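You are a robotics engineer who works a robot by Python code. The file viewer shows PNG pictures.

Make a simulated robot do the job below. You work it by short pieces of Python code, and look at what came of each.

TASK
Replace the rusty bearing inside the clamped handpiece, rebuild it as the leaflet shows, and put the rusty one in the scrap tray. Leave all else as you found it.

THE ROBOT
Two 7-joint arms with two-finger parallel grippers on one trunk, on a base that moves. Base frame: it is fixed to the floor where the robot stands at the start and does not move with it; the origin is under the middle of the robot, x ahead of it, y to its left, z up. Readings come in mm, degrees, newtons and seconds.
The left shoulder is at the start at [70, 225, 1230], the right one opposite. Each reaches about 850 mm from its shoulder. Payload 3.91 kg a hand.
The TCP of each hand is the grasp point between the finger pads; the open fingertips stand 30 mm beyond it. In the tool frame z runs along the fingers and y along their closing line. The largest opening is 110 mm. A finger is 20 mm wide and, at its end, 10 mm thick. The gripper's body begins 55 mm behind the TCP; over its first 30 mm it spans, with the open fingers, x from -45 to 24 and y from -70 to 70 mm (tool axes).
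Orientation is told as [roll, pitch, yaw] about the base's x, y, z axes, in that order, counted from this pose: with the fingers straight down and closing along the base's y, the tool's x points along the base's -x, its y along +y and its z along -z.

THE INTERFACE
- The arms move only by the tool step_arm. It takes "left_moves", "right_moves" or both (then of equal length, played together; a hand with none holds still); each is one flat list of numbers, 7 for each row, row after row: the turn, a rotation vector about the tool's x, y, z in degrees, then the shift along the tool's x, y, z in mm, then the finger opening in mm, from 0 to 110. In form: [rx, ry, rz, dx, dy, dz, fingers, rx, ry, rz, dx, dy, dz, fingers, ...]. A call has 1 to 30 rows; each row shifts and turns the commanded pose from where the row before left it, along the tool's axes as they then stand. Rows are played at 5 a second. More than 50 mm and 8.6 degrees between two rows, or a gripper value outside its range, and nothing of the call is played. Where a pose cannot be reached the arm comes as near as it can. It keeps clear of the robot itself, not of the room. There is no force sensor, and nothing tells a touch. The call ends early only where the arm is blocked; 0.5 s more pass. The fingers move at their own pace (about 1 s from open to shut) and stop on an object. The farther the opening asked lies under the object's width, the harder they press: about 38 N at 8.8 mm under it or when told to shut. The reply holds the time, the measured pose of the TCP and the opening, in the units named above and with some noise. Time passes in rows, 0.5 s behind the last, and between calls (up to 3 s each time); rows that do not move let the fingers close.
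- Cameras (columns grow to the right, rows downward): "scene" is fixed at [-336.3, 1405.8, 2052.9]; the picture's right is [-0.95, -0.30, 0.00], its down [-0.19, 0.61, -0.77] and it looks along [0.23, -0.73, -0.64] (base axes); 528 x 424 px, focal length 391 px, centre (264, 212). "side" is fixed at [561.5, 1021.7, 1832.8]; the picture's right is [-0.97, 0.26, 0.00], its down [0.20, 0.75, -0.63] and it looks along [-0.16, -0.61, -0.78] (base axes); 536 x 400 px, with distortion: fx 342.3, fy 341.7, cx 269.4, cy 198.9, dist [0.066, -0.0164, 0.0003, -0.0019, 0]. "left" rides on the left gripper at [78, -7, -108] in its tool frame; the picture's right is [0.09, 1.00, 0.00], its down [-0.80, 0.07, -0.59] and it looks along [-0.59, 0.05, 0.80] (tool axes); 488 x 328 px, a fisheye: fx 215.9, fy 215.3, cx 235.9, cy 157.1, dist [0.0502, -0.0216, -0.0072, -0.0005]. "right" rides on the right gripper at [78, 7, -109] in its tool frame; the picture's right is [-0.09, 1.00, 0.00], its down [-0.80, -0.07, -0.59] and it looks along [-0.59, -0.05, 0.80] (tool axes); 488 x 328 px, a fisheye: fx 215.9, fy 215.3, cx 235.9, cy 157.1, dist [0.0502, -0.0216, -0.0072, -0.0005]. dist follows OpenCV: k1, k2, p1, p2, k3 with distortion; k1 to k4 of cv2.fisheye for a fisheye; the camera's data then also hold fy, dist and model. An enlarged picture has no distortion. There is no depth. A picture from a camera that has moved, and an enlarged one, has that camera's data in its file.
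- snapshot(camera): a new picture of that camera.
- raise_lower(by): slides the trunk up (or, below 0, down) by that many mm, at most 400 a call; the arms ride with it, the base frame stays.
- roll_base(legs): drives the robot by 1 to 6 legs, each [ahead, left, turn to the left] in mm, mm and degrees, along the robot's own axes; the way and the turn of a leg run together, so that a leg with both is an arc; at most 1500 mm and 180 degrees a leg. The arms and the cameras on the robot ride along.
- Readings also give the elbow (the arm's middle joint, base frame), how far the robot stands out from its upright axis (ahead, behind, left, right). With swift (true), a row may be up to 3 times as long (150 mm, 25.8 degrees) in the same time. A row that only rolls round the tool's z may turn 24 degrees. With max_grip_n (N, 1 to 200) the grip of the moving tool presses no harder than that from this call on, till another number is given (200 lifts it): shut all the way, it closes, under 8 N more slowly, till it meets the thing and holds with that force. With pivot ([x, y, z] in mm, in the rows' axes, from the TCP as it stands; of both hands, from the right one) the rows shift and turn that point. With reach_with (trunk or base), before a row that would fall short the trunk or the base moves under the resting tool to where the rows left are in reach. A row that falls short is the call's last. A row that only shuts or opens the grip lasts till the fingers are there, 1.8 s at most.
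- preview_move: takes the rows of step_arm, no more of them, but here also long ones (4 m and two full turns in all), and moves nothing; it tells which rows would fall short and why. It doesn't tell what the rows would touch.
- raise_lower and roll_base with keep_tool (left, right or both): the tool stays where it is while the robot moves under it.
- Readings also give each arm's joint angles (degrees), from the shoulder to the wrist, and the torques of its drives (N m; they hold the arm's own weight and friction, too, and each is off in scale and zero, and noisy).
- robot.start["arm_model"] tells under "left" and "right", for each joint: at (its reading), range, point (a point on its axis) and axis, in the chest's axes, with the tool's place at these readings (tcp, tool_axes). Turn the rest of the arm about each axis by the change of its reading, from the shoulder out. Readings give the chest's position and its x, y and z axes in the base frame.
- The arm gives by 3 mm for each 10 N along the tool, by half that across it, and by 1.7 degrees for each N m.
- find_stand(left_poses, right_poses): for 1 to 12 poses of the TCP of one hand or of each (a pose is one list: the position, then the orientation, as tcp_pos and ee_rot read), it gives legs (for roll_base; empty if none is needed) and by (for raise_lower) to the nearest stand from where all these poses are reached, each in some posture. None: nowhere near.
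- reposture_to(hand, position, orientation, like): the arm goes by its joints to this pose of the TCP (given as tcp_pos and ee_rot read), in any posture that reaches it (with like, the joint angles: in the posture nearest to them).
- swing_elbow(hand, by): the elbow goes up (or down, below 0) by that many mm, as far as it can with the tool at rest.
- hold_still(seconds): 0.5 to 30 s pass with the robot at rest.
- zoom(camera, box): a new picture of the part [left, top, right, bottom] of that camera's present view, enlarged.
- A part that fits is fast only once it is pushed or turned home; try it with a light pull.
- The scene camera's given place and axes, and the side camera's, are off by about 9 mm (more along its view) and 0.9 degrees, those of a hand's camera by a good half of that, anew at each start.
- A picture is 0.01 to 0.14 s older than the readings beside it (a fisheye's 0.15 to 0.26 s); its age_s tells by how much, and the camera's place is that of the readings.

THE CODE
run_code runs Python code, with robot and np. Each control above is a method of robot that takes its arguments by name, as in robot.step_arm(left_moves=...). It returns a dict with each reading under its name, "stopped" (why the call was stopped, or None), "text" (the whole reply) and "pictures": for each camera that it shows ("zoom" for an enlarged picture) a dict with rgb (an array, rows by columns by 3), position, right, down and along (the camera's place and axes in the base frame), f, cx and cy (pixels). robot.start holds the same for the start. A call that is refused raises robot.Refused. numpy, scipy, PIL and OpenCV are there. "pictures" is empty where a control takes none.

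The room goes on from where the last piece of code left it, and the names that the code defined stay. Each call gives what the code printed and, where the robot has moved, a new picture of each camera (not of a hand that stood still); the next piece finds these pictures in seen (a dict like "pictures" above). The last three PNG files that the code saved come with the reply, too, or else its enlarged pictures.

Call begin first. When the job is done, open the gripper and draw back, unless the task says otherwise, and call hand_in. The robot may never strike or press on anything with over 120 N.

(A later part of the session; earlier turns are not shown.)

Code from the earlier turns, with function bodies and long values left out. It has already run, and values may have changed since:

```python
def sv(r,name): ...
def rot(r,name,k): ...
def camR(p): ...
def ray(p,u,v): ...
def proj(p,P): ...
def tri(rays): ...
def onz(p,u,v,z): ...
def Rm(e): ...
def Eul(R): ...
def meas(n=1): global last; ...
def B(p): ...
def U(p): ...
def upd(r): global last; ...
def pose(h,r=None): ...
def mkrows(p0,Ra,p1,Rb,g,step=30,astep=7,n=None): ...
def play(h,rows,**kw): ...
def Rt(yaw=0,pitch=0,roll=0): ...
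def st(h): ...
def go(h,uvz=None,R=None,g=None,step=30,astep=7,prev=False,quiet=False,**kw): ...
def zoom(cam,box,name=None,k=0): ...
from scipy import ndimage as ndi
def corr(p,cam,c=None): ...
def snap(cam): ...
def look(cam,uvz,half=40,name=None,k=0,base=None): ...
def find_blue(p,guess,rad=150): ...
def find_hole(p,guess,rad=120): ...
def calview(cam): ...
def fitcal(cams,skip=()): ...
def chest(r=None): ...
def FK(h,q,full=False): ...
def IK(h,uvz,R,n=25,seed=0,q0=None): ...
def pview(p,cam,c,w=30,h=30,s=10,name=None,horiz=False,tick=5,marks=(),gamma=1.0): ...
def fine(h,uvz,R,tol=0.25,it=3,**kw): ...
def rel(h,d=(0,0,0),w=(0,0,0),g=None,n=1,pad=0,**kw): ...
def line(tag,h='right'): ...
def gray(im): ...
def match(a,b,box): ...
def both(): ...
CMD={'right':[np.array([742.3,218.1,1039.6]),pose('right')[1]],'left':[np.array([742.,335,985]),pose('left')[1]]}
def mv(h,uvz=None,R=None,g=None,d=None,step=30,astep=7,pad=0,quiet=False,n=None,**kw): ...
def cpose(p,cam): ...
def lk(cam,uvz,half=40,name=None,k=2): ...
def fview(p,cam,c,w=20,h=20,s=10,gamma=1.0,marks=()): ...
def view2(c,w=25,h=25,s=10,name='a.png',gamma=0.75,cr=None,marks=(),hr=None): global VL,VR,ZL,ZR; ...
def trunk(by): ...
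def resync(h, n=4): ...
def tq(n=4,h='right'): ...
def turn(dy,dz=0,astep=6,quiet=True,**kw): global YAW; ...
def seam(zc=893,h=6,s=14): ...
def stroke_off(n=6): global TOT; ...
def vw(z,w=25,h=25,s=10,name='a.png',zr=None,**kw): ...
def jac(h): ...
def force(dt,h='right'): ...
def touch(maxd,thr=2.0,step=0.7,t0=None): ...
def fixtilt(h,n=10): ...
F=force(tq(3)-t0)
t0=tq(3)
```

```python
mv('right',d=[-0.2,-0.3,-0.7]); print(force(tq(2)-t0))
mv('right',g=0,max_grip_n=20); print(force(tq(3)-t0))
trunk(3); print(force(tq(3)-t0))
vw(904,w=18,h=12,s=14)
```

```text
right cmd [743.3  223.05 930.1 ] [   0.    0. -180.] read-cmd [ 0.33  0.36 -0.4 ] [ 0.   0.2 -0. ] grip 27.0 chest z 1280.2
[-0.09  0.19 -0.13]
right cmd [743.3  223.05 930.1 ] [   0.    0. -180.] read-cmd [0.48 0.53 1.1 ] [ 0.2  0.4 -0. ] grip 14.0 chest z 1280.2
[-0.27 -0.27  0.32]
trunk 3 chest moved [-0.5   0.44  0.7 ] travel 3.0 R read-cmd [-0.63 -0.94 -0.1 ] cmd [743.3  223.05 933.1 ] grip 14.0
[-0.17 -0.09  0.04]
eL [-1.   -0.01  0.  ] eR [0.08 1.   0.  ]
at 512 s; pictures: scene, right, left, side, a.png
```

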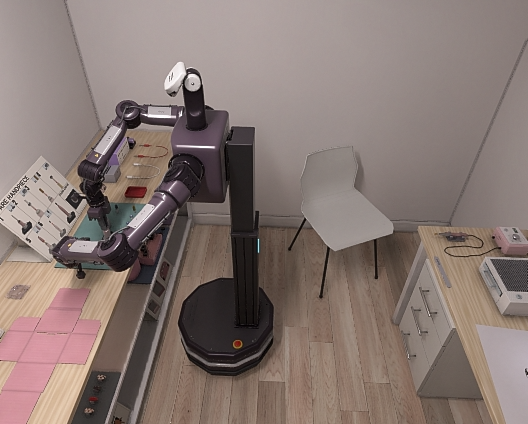

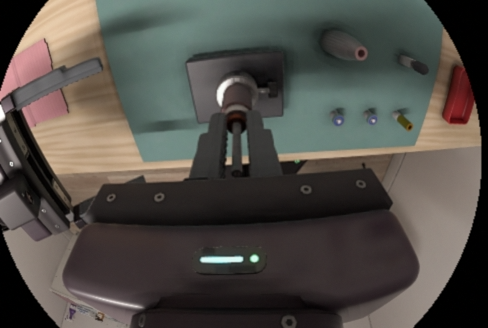

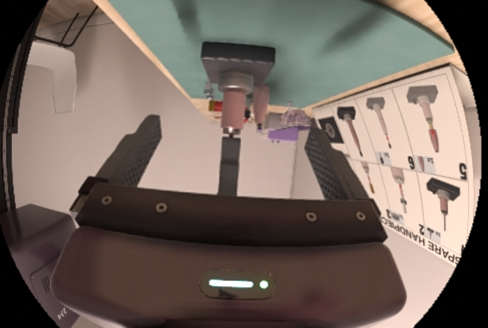

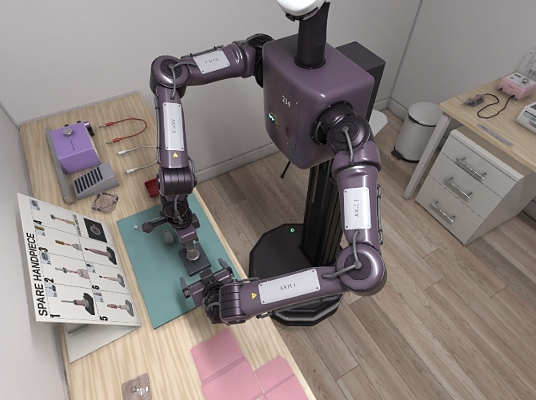

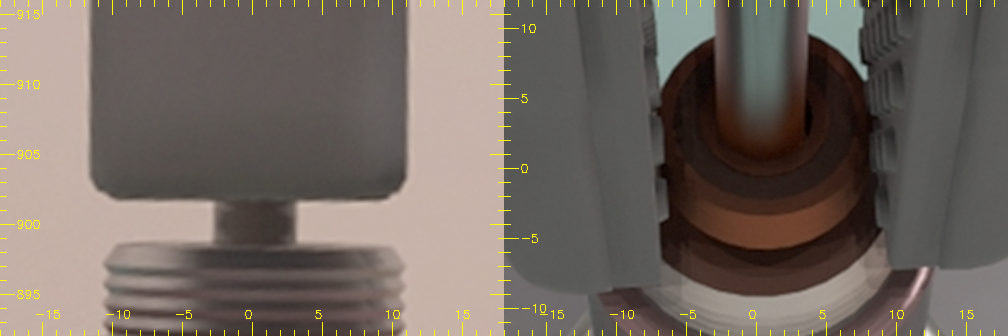

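```python
for dz in(20,20,23):
    trunk(dz); print(force(tq(2)-t0))
vw(962,w=16,h=14,s=15,name='b.png')
mv('right',d=[0,0,15])
mv('right',[745,-125,1011])
trunk(-66)
meas(); zt=lk('right',[745,-125,815],70)
a=pview(zt,'right',[745,-125,825],70,70,5,'a.png',horiz=True,tick=10)
```

```text
trunk 20 chest moved [ 1.3  -0.96 17.5 ] travel 20.0 R read-cmd [ 0.74 -0.06  0.5 ] cmd [743.3  223.05 953.1 ] grip 14.0
[-0.18  0.02  0.01]
trunk 20 chest moved [-0.87  2.19 20.  ] travel 20.0 R read-cmd [ 0.11  0.31 -0.7 ] cmd [743.3  223.05 973.1 ] grip 14.0
[-0.46 -0.71  0.13]
trunk 23 chest moved [-0.43 -1.23 24.9 ] travel 23.0 R read-cmd [-0.28 -0.41  0.7 ] cmd [743.3  223.05 996.1 ] grip 14.0
[-0.24  0.24 -0.14]
eL [-1.   -0.01  0.  ] eR [0.08 1.   0.  ]
right cmd [ 743.3   223.05 1011.1 ] [   0.    0. -180.] read-cmd [-0.3  -0.09  0.1 ] [ 0.   0.1 -0. ] grip 14.0 chest z 1343.3
right cmd [ 745. -125. 1011.] [   0.    0. -180.] read-cmd [ 1.08 -1.26  0.2 ] [ 0.  0. -0.] grip 14.0 chest z 1345.0
trunk -66 chest moved [ -0.46   0.22 -64.5 ] travel -66.0 R read-cmd [ 2.45 -0.79 -0.4 ] cmd [ 745. -125.  945.] grip 14.0
at 526 s; pictures: scene, right, side, b.png, a.png
```

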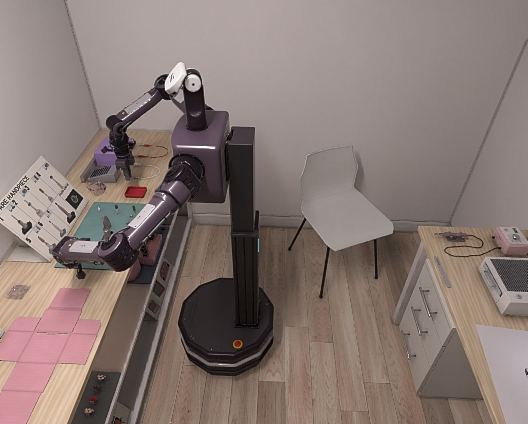

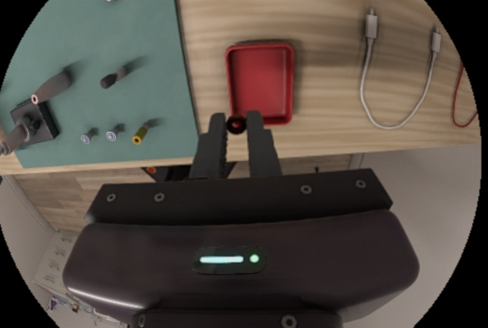

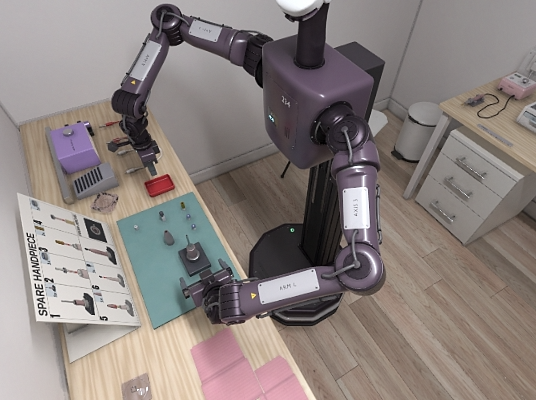

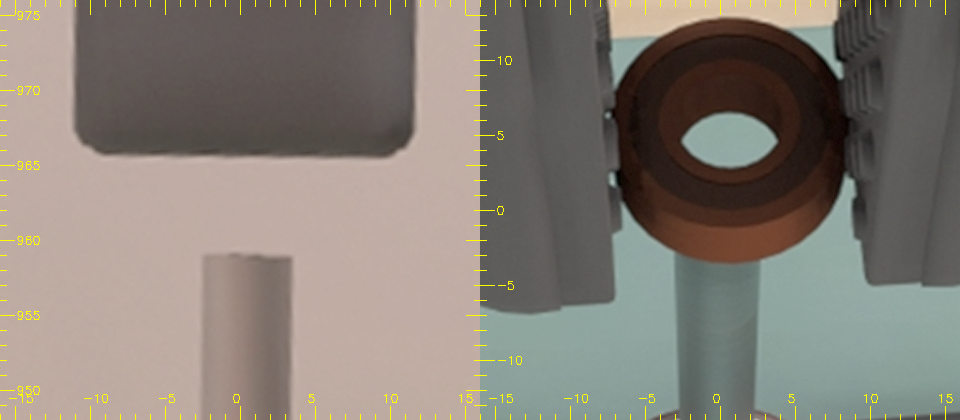

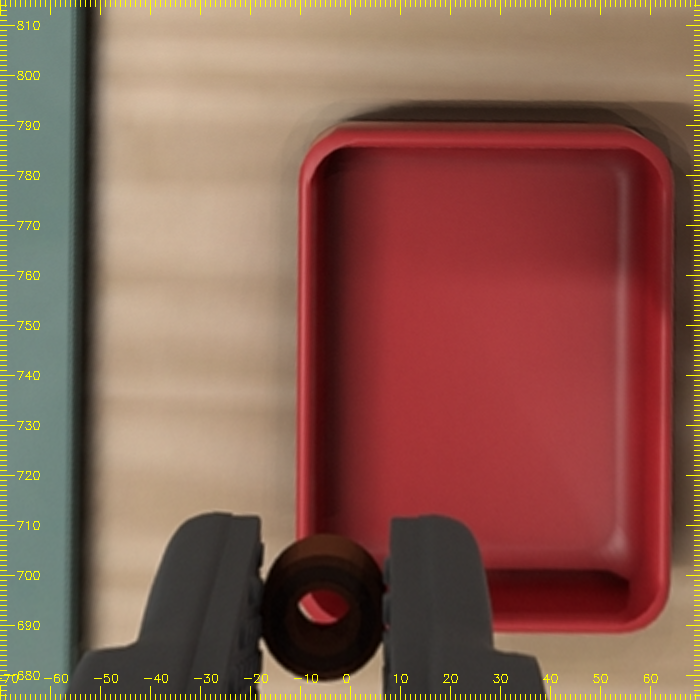

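```python
zoom('scene',[115,178,155,208],'b.png')
mv('right',[740,-152,880],step=20)
t0=tq(2)
mv('right',[740,-152,843],step=8); F=force(tq(2)-t0); print(F)
t0=tq(3)
ok=touch(9,1.8,step=1.0,t0=t0); print(ok)
zt=lk('right',[740,-152,812],60,'a.png')
```

```text
right cmd [ 740. -152.  880.] [   0.    0. -180.] read-cmd [ 1.16 -1.29  0.6 ] [ 0.2 -0.  -0. ] grip 14.0 chest z 1279.7
right cmd [ 740. -152.  843.] [   0.    0. -180.] read-cmd [ 0.46 -0.8  -0.5 ] [ 0.1 -0.  -0. ] grip 14.0 chest z 1280.2
[ 0.16  0.13 -0.52]
 z 842.0 [ 0.19 -0.28 -0.33]
 z 841.0 [-0.04 -0.09 -0.06]
 z 840.0 [ 0.15 -0.25 -0.4 ]
 z 839.0 [ 0.22 -0.14 -0.26]
 z 838.0 [ 0.24 -0.18 -0.28]
 z 837.0 [ 0.25 -0.16 -0.38]
 z 836.0 [ 0.21 -0.02 -0.35]
 z 835.0 [ 0.    0.07 -0.07]
 z 834.0 [ 0.09 -0.1  -0.19]
False
at 551 s; pictures: scene, right, side, b.png, a.png
```

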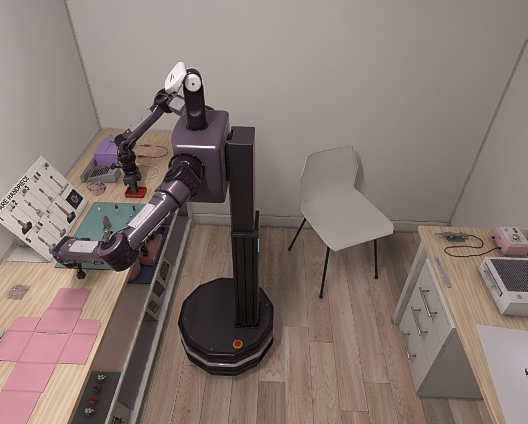

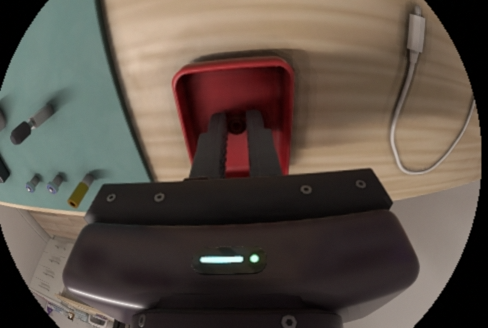

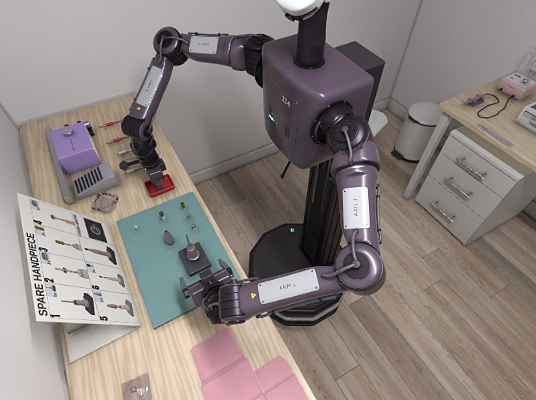

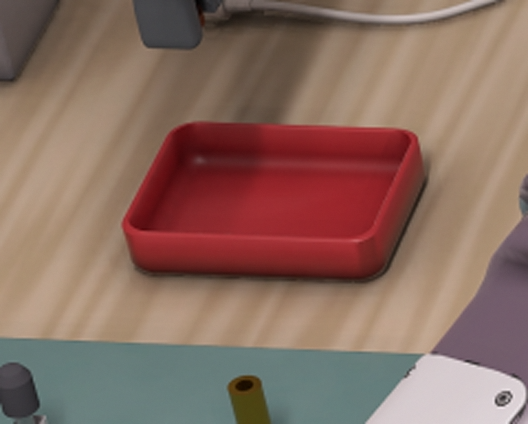

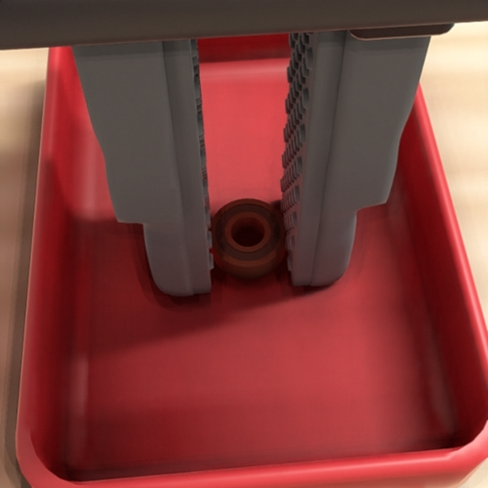

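```python
ok=touch(5,1.8,step=1.0,t0=t0); print(ok)
if ok:
    mv('right',d=[0,0,1]); mv('right',g=24); meas()
    mv('right',d=[0,0,70],step=15); meas()
zt=lk('right',[740,-152,812],50,'a.png')
```

```text
z 833.0 [-1.01 -0.51  4.15]
True
right cmd [ 740. -152.  834.] [   0.    0. -180.] read-cmd [ 1.77 -0.94 -0.1 ] [ 0.1  0.1 -0. ] grip 14.0 chest z 1280.8
right cmd [ 740. -152.  834.] [   0.    0. -180.] read-cmd [ 1.12 -0.66  0.3 ] [ 0.1  0.1 -0. ] grip 24.2 chest z 1280.8
right cmd [ 740. -152.  904.] [   0.    0. -180.] read-cmd [ 0.92 -1.44  0.1 ] [ 0.1  0.1 -0. ] grip 24.2 chest z 1280.3
at 556 s; pictures: scene, right, side, a.png
```

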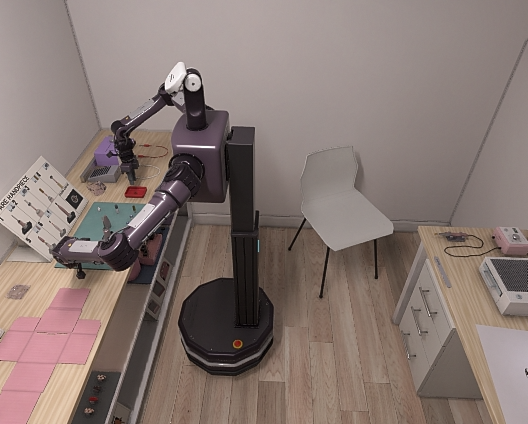

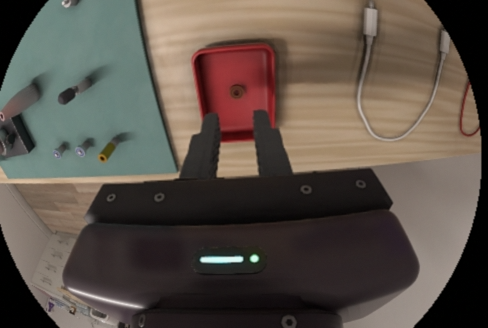

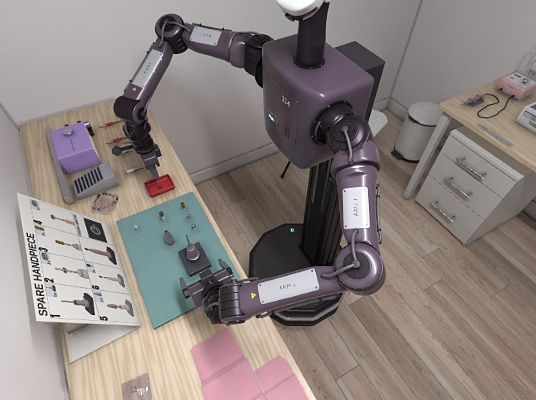

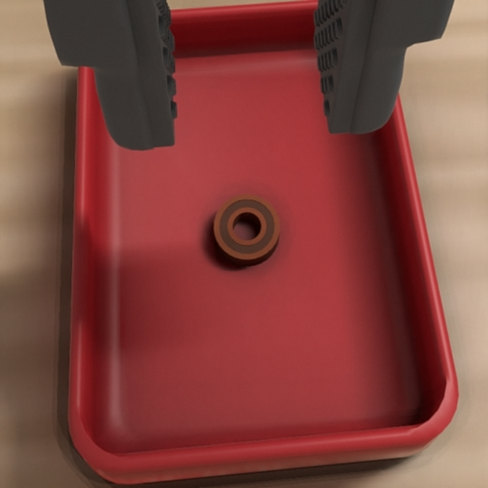

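```python
mv('right',[698.3,-100,935],g=27)
mv('left',[690,345,885],Rt(-90,-54))
mv('right',[698.3,102.5,935])
mv('right',[698.3,102.5,863],step=15)
vw(828,w=18,h=14,s=14)
```

```text
right cmd [ 698.3 -100.   935. ] [   0.    0. -180.] read-cmd [-0.35 -2.05  0.5 ] [ 0.   0.1 -0.1] grip 27.1 chest z 1280.3
left cmd [690. 345. 885.] [ -0. -54. -90.] read-cmd [-0.38 -2.38  0.8 ] [-0.1   0.06  0.22] grip 109.8 chest z 1280.3
right cmd [698.3 102.5 935. ] [   0.    0. -180.] read-cmd [1.01 0.41 0.6 ] [ 0.   0.2 -0.1] grip 27.1 chest z 1279.2
right cmd [698.3 102.5 863. ] [   0.    0. -180.] read-cmd [0.51 1.27 1.6 ] [ 0.   0.2 -0.1] grip 27.1 chest z 1279.2
eL [-1.   -0.03  0.  ] eR [0.08 1.   0.  ]
at 562 s; pictures: scene, right, left, side, a.png
```

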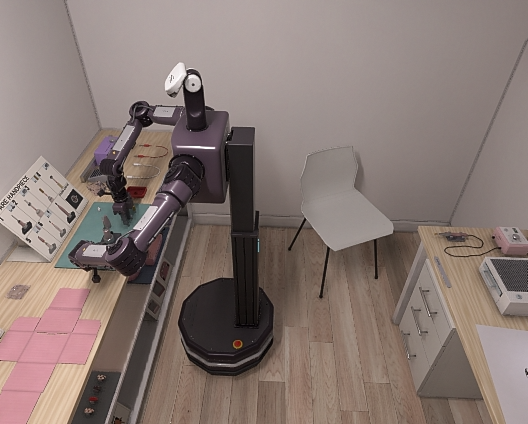

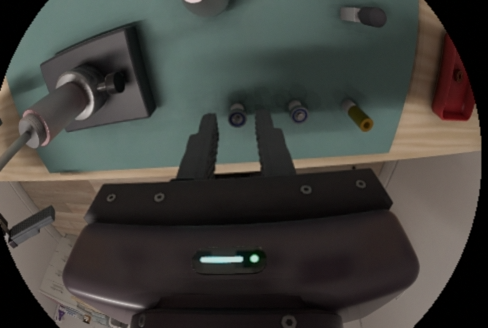

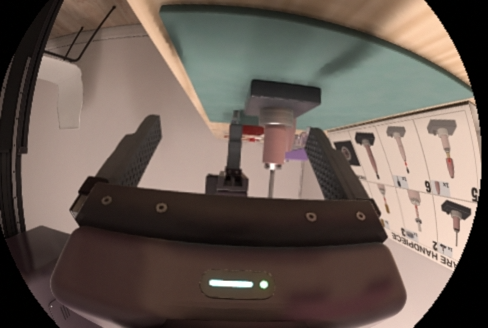

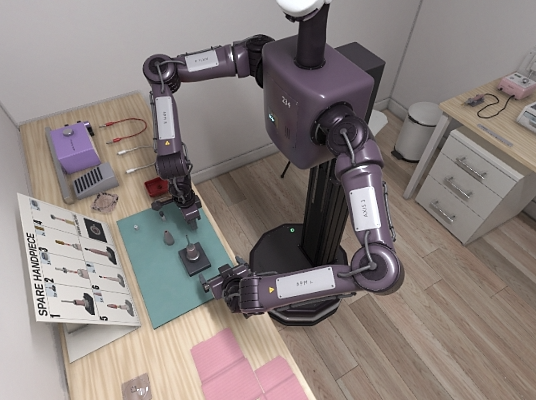

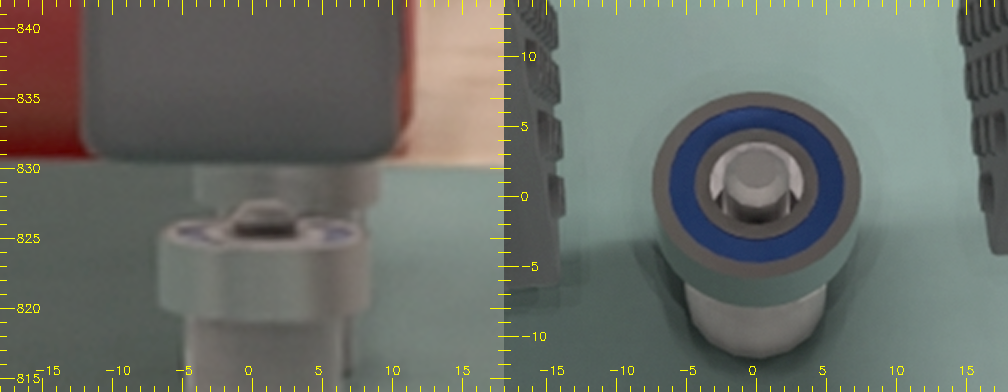

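```python
mv('right',d=[-1.0,-0.4,-11.0],step=6)
vw(824,w=18,h=12,s=14)
```

```text
right cmd [697.3 102.1 852. ] [   0.    0. -180.] read-cmd [ 2.54 -1.08  2.4 ] [-0.   0.3  0.1] grip 27.1 chest z 1279.2
eL [-1.   -0.03  0.  ] eR [0.08 1.   0.  ]
at 563 s; pictures: scene, right, side, a.png
```

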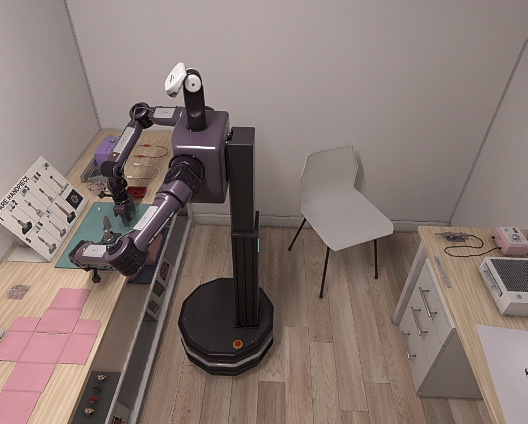

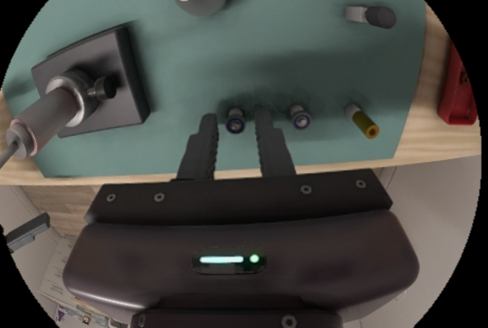

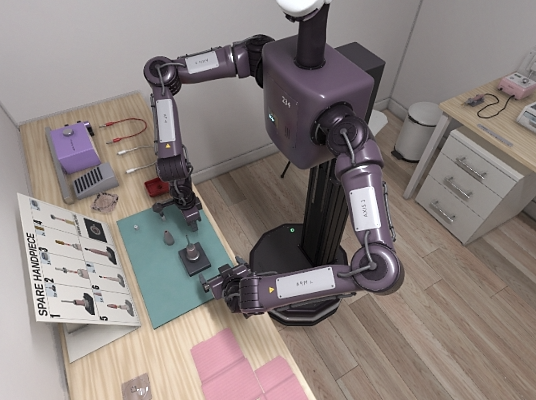

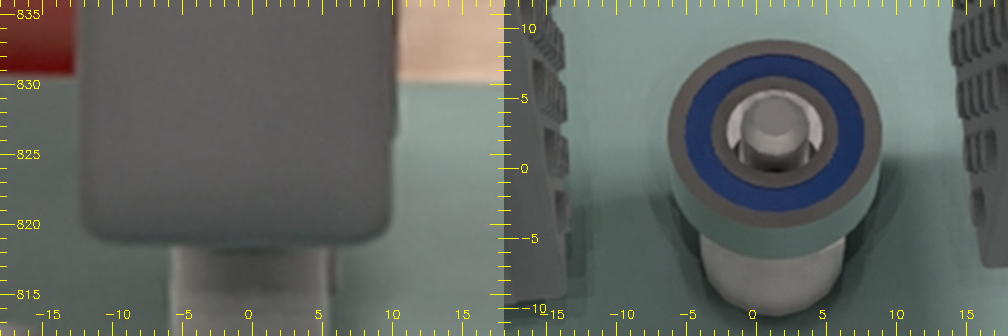

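```python
mv('right',d=[0,0.6,1.0]); t0=tq(3)
vw(825,w=18,h=12,s=14,name='b.png')
mv('right',g=0,max_grip_n=15); print(force(tq(3)-t0))
trunk(15); print(force(tq(2)-t0))
vw(840,w=18,h=16,s=14)
```

```text
right cmd [697.3 102.7 853. ] [   0.    0. -180.] read-cmd [ 2.12 -0.54  1.7 ] [0.1 0.2 0.1] grip 27.1 chest z 1279.2
eL [-1.   -0.03  0.  ] eR [0.08 1.   0.  ]
right cmd [697.3 102.7 853. ] [   0.    0. -180.] read-cmd [ 1.56 -0.7   0.3 ] [-0.1 -0.1 -0. ] grip 14.8 chest z 1279.2
[-0.15 -0.02 -0.16]
trunk 15 chest moved [ 0.14 -0.24 12.3 ] travel 15.0 R read-cmd [ 0.69 -0.06  0.1 ] cmd [697.3 102.7 868. ] grip 14.7
[-0.12  0.03 -0.17]
eL [-1.   -0.03  0.  ] eR [0.08 1.   0.  ]
at 572 s; pictures: scene, right, left, side, b.png, a.png
```

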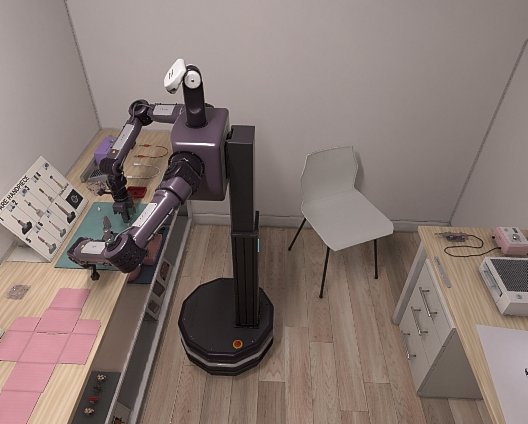

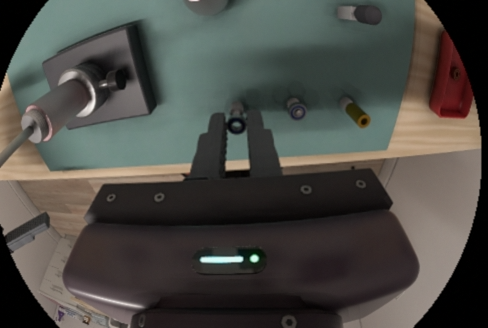

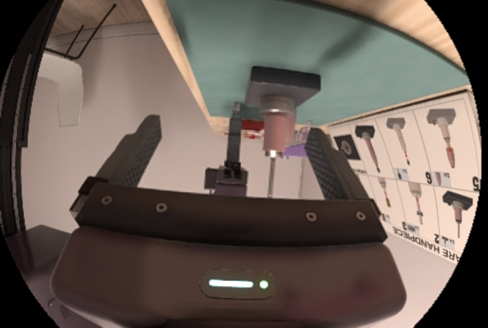

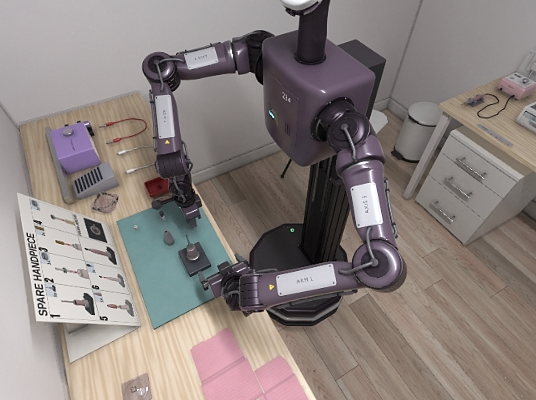

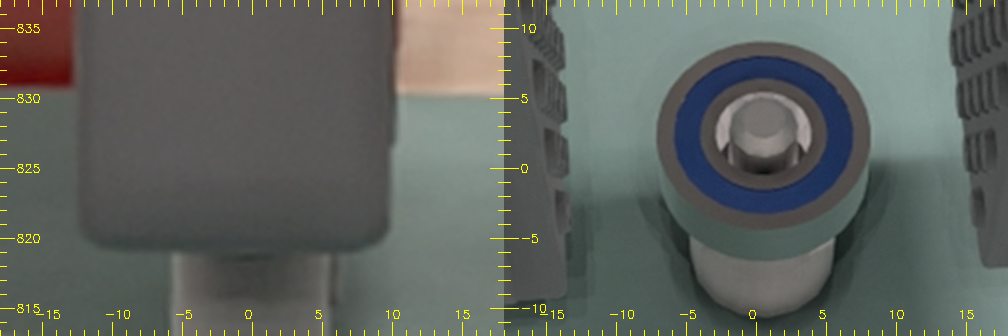

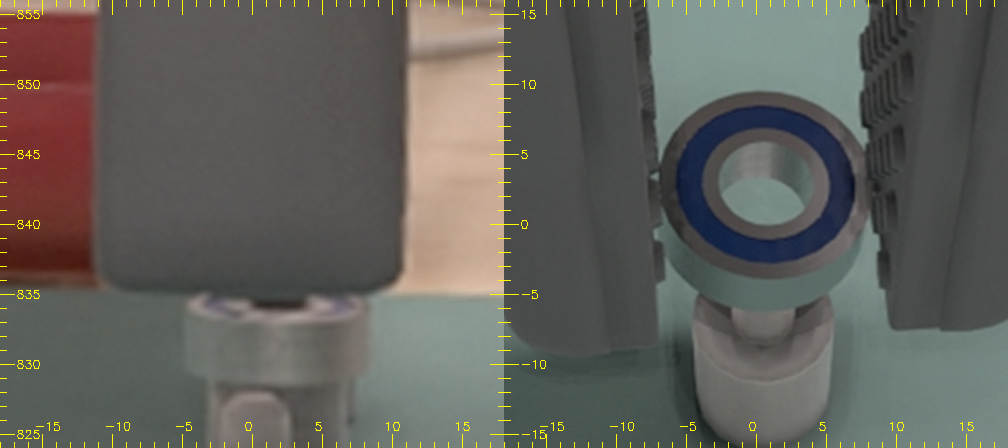

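```python
trunk(50)
mv('right',[697.3,102.7,1010],step=25)
mv('left',[743,340,962],Rt(-90,-58))
mv('right',[743.3,223,1010])
mv('right',[743.3,223,996],step=7)
vw(963,w=14,h=10,s=18)
```

```text
trunk 50 chest moved [-0.14  0.66 49.2 ] travel 50.0 R read-cmd [1.67 0.92 0.3 ] cmd [697.3 102.7 918. ] grip 14.7
right cmd [ 697.3  102.7 1010. ] [   0.    0. -180.] read-cmd [ 2.47 -1.15  2.7 ] [-0.1 -0.1 -0. ] grip 14.7 chest z 1339.0
left cmd [743. 340. 962.] [ -0. -58. -90.] read-cmd [0.73 0.42 1.3 ] [-0.1  0.  -0. ] grip 109.8 chest z 1339.3
right cmd [ 743.3  223.  1010. ] [   0.    0. -180.] read-cmd [ 1.74 -1.72  2.8 ] [ 0.3  0.2 -0. ] grip 14.7 chest z 1341.1
right cmd [743.3 223.  996. ] [   0.    0. -180.] read-cmd [1.69 0.47 0.7 ] [ 0.2  0.3 -0. ] grip 14.7 chest z 1340.3
eL [-1.   -0.01  0.  ] eR [0.08 1.   0.  ]
at 578 s; pictures: scene, right, left, side, a.png
```

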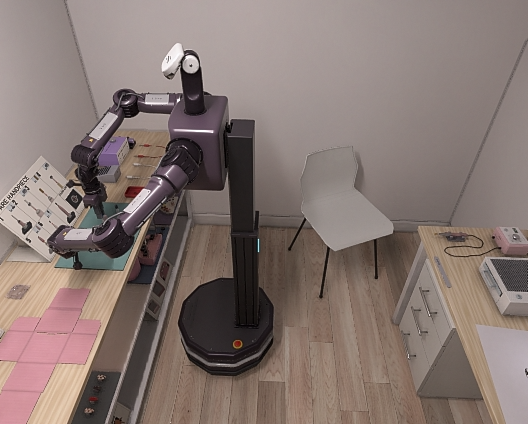

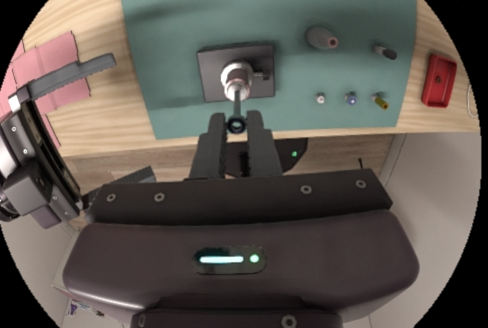

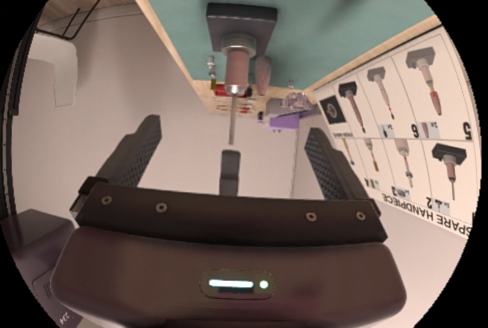

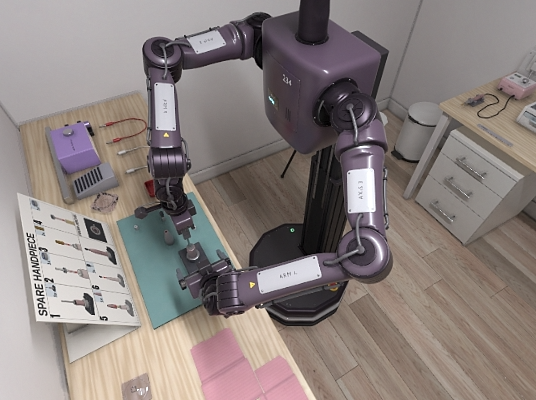

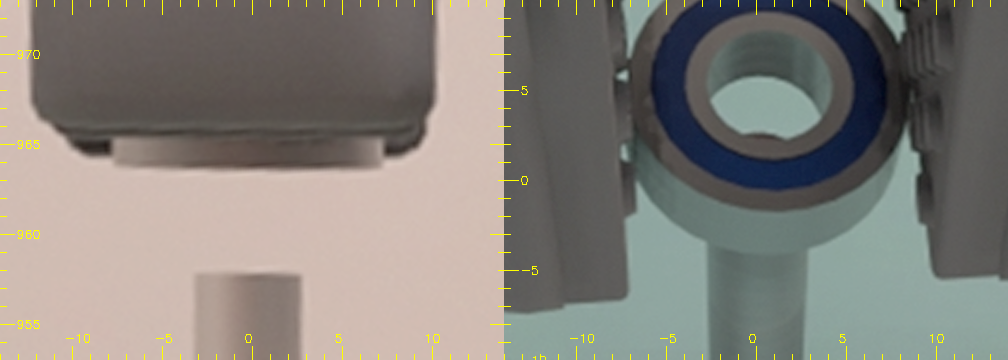

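```python
mv('right',d=[0,-0.5,-4.5])
vw(959,w=12,h=10,s=20)
```

```text
right cmd [743.3 222.5 991.5] [   0.    0. -180.] read-cmd [ 1.5  -0.95  0.8 ] [ 0.3  0.2 -0. ] grip 14.7 chest z 1340.3
eL [-1.   -0.01  0.  ] eR [0.08 1.   0.  ]
at 580 s; pictures: scene, right, side, a.png
```

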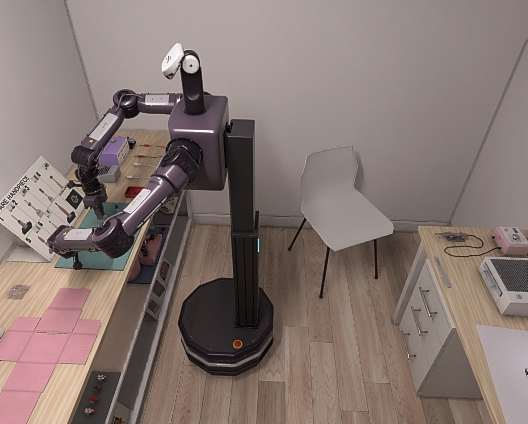

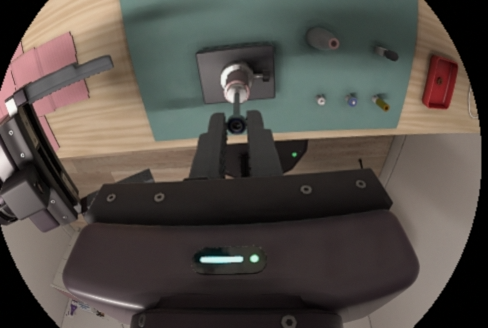

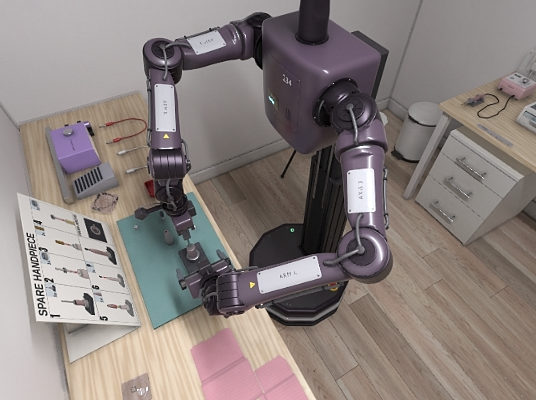

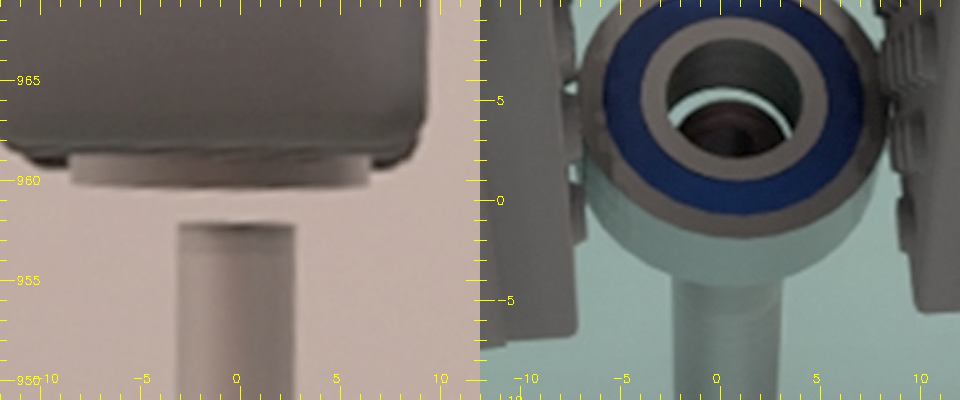

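```python
mv('right',d=[-0.6,0,0])
vw(959,w=12,h=10,s=20)
```

```text
right cmd [742.7 222.5 991.5] [   0.    0. -180.] read-cmd [-0.04  0.75  0.7 ] [ 0.2  0.2 -0. ] grip 14.7 chest z 1340.3
eL [-1.   -0.01  0.  ] eR [0.08 1.   0.  ]
at 581 s; pictures: scene, side, a.png
```

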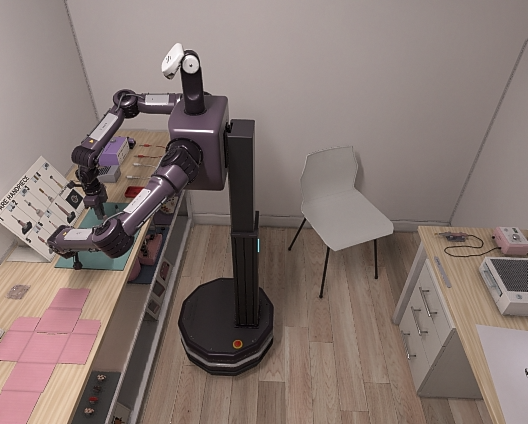

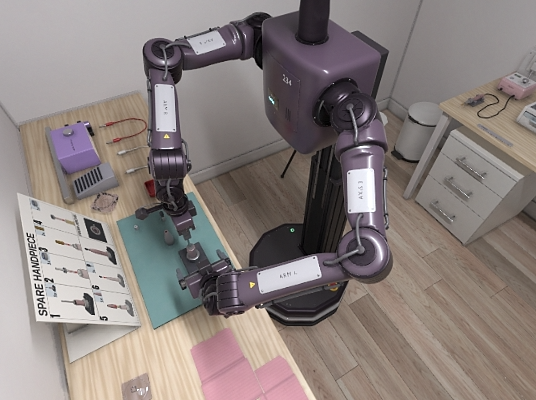

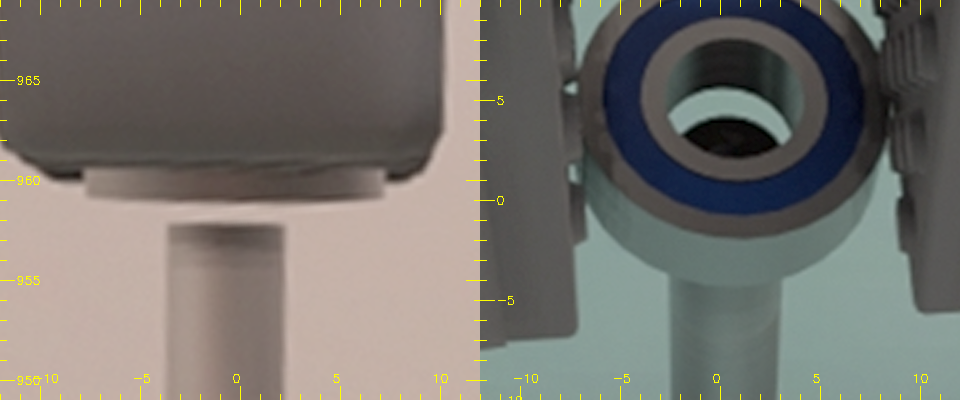

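```python
def cen(V,y0,y1,r,guess=0,rng=2.5,dr=0.35,absz=True):
    s=V['s']; top=(V['c'][2] if absz else 0)+V['h']
    a,b=int((top-y1)*s),int((top-y0)*s); prof=V['raw'][a:max(b,a+1)].astype(float).mean(0)
    g=np.linalg.norm(ndi.gaussian_filter1d(prof,0.12*s,axis=0,order=1),axis=1); xs=(np.arange(len(g))+.5)/s-V['w']
    best=(-1,)
    for rr in np.arange(r-dr,r+dr+1e-6,0.025):
        cs=np.arange(guess-rng,guess+rng,0.02); sc=np.sqrt(np.interp(cs-rr,xs,g)*np.interp(cs+rr,xs,g)); i=sc.argmax()
        if sc[i]>best[0]: best=(sc[i],cs[i],rr)
    return best[1],best[2]
def zedges(V,x0,x1):
    s=V['s']; prof=V['raw'][:,int((x0+V['w'])*s):int((x1+V['w'])*s)].astype(float).mean(1)
    g=np.linalg.norm(ndi.gaussian_filter1d(prof,0.12*s,axis=0,order=1),axis=1); zs=V['c'][2]+V['h']-(np.arange(len(g))+.5)/s
    pk=[i for i in range(1,len(g)-1) if g[i]>g[i-1] and g[i]>=g[i+1] and g[i]>0.25*g.max()]
    return zs[pk]
def m_bearing():
    vw(959,w=12,h=10,s=20)
    zb=zedges(VL,4.2,5.5).min()
    b=cen(VL,zb+0.3,zb+0.8,7.5); sh=cen(VL,952,955.5,3.0); sr=cen(VR,-8,-5.5,2.75,absz=False)
    print('bottom',zb,'bearing',b,'shaft',sh,'shaftR',sr)
    return sh[0]-b[0], sr[0]-VREF
def align(mf,tol=0.2,it=10,gain=0.7):
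    for i in range(it):
        eL,eR=mf(); A=np.array([VL['e'][:2],VR['e'][:2]]); d=np.linalg.solve(A,[eL,eR]); print(i,'err u,v',d)
        if np.abs(d).max()<tol: return True
        if np.abs(d).max()>2.5: return False
        mv('right',d=[gain*d[0],gain*d[1],2.0],quiet=True); mv('right',d=[0,0,-2.0],quiet=True)
    return False
VREF=0.5
mv('right',d=[0,0,0.5])
print(align(m_bearing))
```

```text
right cmd [742.7 222.5 992. ] [   0.    0. -180.] read-cmd [ 0.38 -0.81  0.7 ] [ 0.2  0.2 -0. ] grip 14.7 chest z 1340.3
eL [-1.   -0.01  0.  ] eR [0.08 1.   0.  ]
bottom 959.125 bearing (np.float64(-0.7599999999999985), np.float64(7.425000000000004)) shaft (np.float64(-0.7199999999999984), np.float64(2.949999999999999)) shaftR (np.float64(1.1200000000000032), np.float64(2.699999999999999))
0 err u,v [-0.05  0.63]
eL [-1.   -0.01  0.  ] eR [0.08 1.   0.  ]
bottom 959.625 bearing (np.float64(-0.4999999999999982), np.float64(7.425000000000004)) shaft (np.float64(-0.6999999999999984), np.float64(2.9749999999999988)) shaftR (np.float64(0.060000000000002274), np.float64(2.7249999999999988))
1 err u,v [ 0.2  -0.46]
eL [-1.   -0.01  0.  ] eR [0.08 1.   0.  ]
bottom 959.725 bearing (np.float64(-1.0399999999999987), np.float64(7.400000000000004)) shaft (np.float64(-0.5999999999999983), np.float64(2.9749999999999988)) shaftR (np.float64(0.6600000000000028), np.float64(2.674999999999999))
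2 err u,v [-0.44  0.2 ]
eL [-1.   -0.01  0.  ] eR [0.08 1.   0.  ]
bottom 959.075 bearing (np.float64(-0.5199999999999982), np.float64(7.450000000000005)) shaft (np.float64(-0.9599999999999986), np.float64(2.949999999999999)) shaftR (np.float64(0.5000000000000027), np.float64(2.7249999999999988))
3 err u,v [ 0.44 -0.04]
eL [-1.   -0.01  0.  ] eR [0.08 1.   0.  ]
bottom 959.525 bearing (np.float64(-0.09999999999999787), np.float64(7.425000000000004)) shaft (np.float64(-0.6799999999999984), np.float64(2.949999999999999)) shaftR (np.float64(1.3000000000000034), np.float64(2.7249999999999988))
4 err u,v [0.57 0.76]
eL [-1.   -0.01  0.  ] eR [0.08 1.   0.  ]
bottom 959.475 bearing (np.float64(-0.7799999999999985), np.float64(7.400000000000004)) shaft (np.float64(-0.21999999999999797), np.float64(2.949999999999999)) shaftR (np.float64(0.8000000000000029), np.float64(2.674999999999999))
5 err u,v [-0.56  0.35]
eL [-1.   -0.01  0.  ] eR [0.08 1.   0.  ]
bottom 960.225 bearing (np.float64(-0.5599999999999983), np.float64(7.3750000000000036)) shaft (np.float64(-0.6199999999999983), np.float64(2.949999999999999)) shaftR (np.float64(0.4400000000000026), np.float64(2.699999999999999))
6 err u,v [ 0.06 -0.07]
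True
at 592 s; pictures: scene, side, a.png
```

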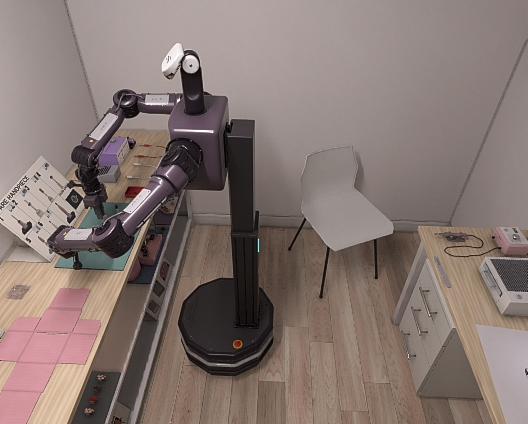

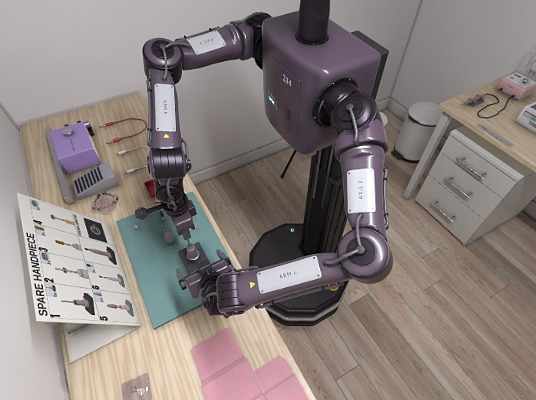

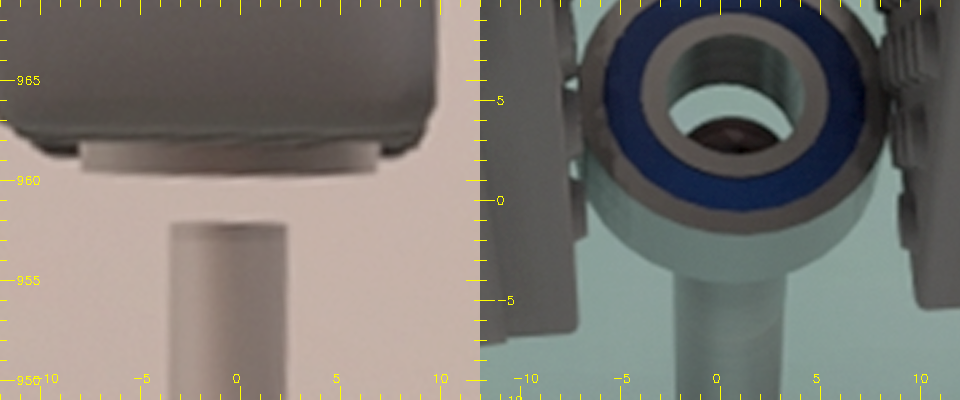

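```python
t0=tq(3)
trunk(-4); print(force(tq(3)-t0))
vw(957,w=12,h=10,s=20)
```

```text
trunk -4 chest moved [ 0.42  0.41 -3.  ] travel -4.0 R read-cmd [ 1.43 -1.7   1.8 ] cmd [742.81 223.5  988.  ] grip 14.7
[-1.09  0.45  0.66]
eL [-1.   -0.01  0.  ] eR [0.08 1.   0.  ]
at 597 s; pictures: scene, right, left, side, a.png
```

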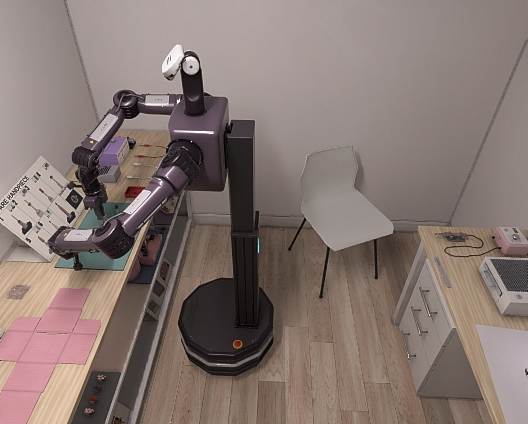

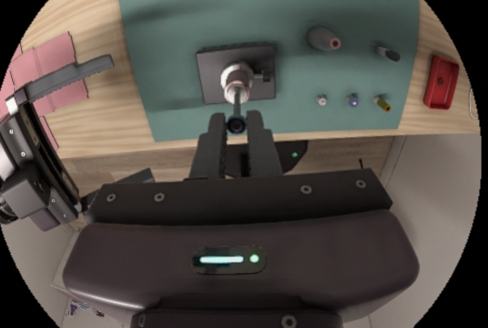

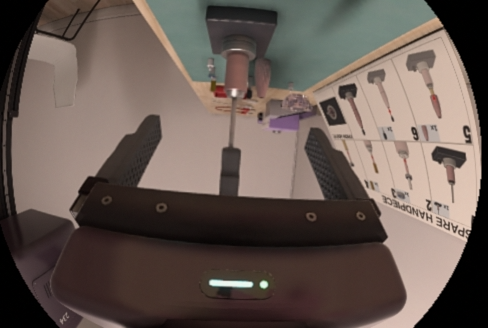

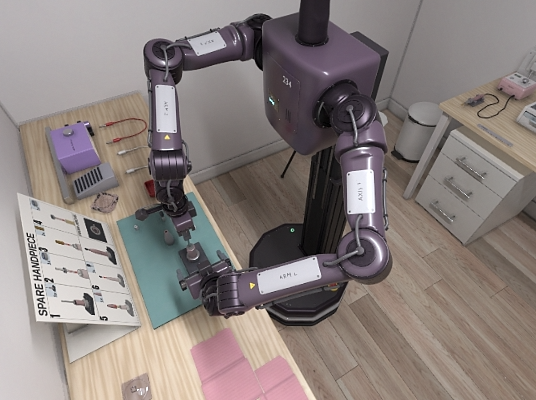

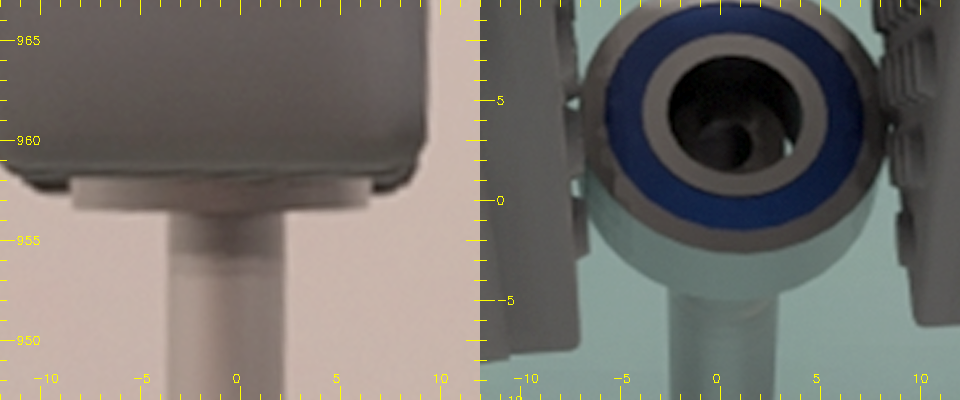

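```python
def slide(steps,t0,lim=4):
    for dz in steps:
        trunk(-dz); F=force(tq(2)-t0); print('  F',F)
        if F[2]>lim or np.hypot(F[0],F[1])>7: return False
    return True
print(slide([4,8,14,15,15],t0))
vw(902,w=14,h=10,s=18)
```

```text
trunk -4 chest moved [-1.87 -0.03 -4.1 ] travel -4.0 R read-cmd [ 1.49 -0.68  1.9 ] cmd [742.81 223.5  984.  ] grip 14.7
  F [-0.9  -0.99  1.04]
trunk -8 chest moved [ 0.06  0.61 -7.2 ] travel -8.0 R read-cmd [ 1.78 -0.76  2.1 ] cmd [742.81 223.5  976.  ] grip 14.2
  F [-1.36 -0.82  0.53]
trunk -14 chest moved [  1.48  -0.28 -14.8 ] travel -14.0 R read-cmd [ 2.02 -1.44  2.1 ] cmd [742.81 223.5  962.  ] grip 14.1
  F [-0.96 -0.43  0.31]
trunk -15 chest moved [ -0.08  -0.7  -13.6 ] travel -15.0 R read-cmd [ 1.04 -0.05  2.1 ] cmd [742.81 223.5  947.  ] grip 14.1
  F [-0.39 -0.13  0.4 ]
trunk -15 chest moved [  0.27   0.24 -19.2 ] travel -15.0 R read-cmd [ 0.59 -0.55  3.1 ] cmd [742.81 223.5  932.  ] grip 14.1
  F [-0.35  0.05  0.58]
True
eL [-1.   -0.01  0.  ] eR [0.08 1.   0.  ]
at 609 s; pictures: scene, right, left, side, a.png
```

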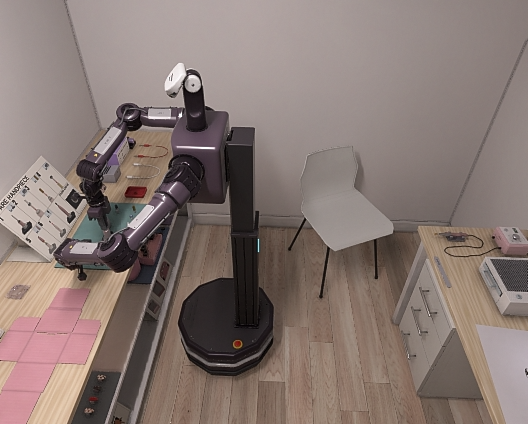

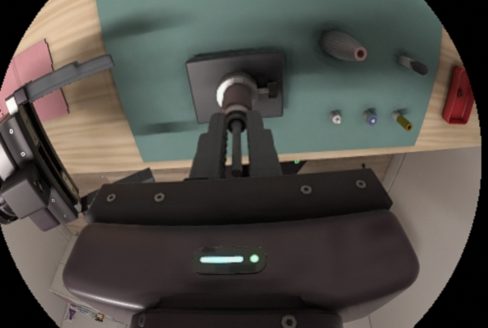

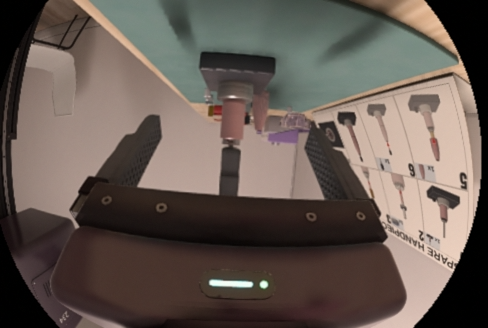

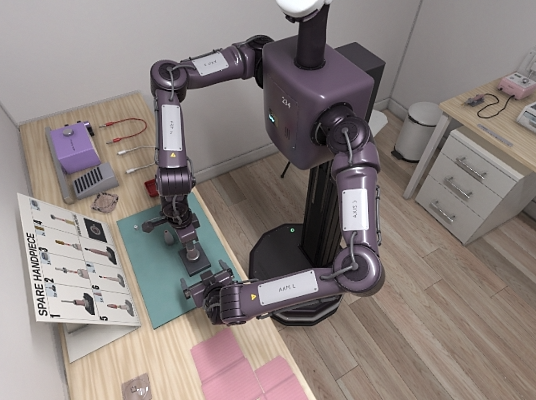

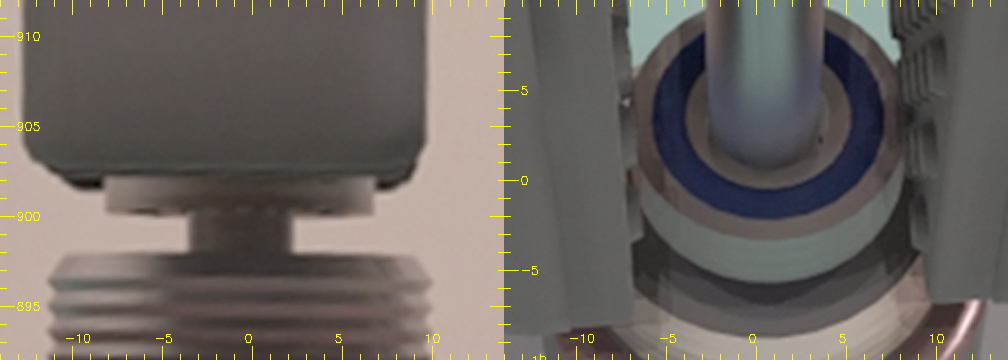

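```python
trunk(-2); print(force(tq(2)-t0))
print(touch(3,4,step=0.6,t0=t0))
vw(901,w=14,h=10,s=18,name='b.png')
mv('right',d=[0,0,1]); mv('right',g=26); meas()
mv('right',d=[0,0,12],n=3)
vw(901,w=14,h=10,s=18)
```

```text
trunk -2 chest moved [0. 0. 0.] travel -2.0 R read-cmd [ 2.67 -1.3   2.1 ] cmd [742.81 223.5  930.  ] grip 14.1
[-0.66 -0.43  0.42]
 z 929.4 [0.19 0.31 0.81]
 z 928.8 [-0.68 -0.27  2.67]
 z 928.2 [-1.3  -0.59  4.57]
True
eL [-1.   -0.01  0.  ] eR [0.08 1.   0.  ]
right cmd [742.81 223.5  929.2 ] [   0.    0. -180.] read-cmd [ 0.69 -0.58  2.  ] [ 0.1  0.2 -0. ] grip 14.1 chest z 1278.3
right cmd [742.81 223.5  929.2 ] [   0.    0. -180.] read-cmd [ 1.81 -0.25  1.  ] [ 0.1  0.3 -0. ] grip 26.0 chest z 1278.3
right cmd [742.81 223.5  941.2 ] [   0.    0. -180.] read-cmd [ 1.4 -1.8  1.5] [ 0.1  0.3 -0. ] grip 26.0 chest z 1278.3
eL [-1.   -0.01  0.  ] eR [0.08 1.   0.  ]
at 621 s; pictures: scene, right, side, b.png, a.png
```

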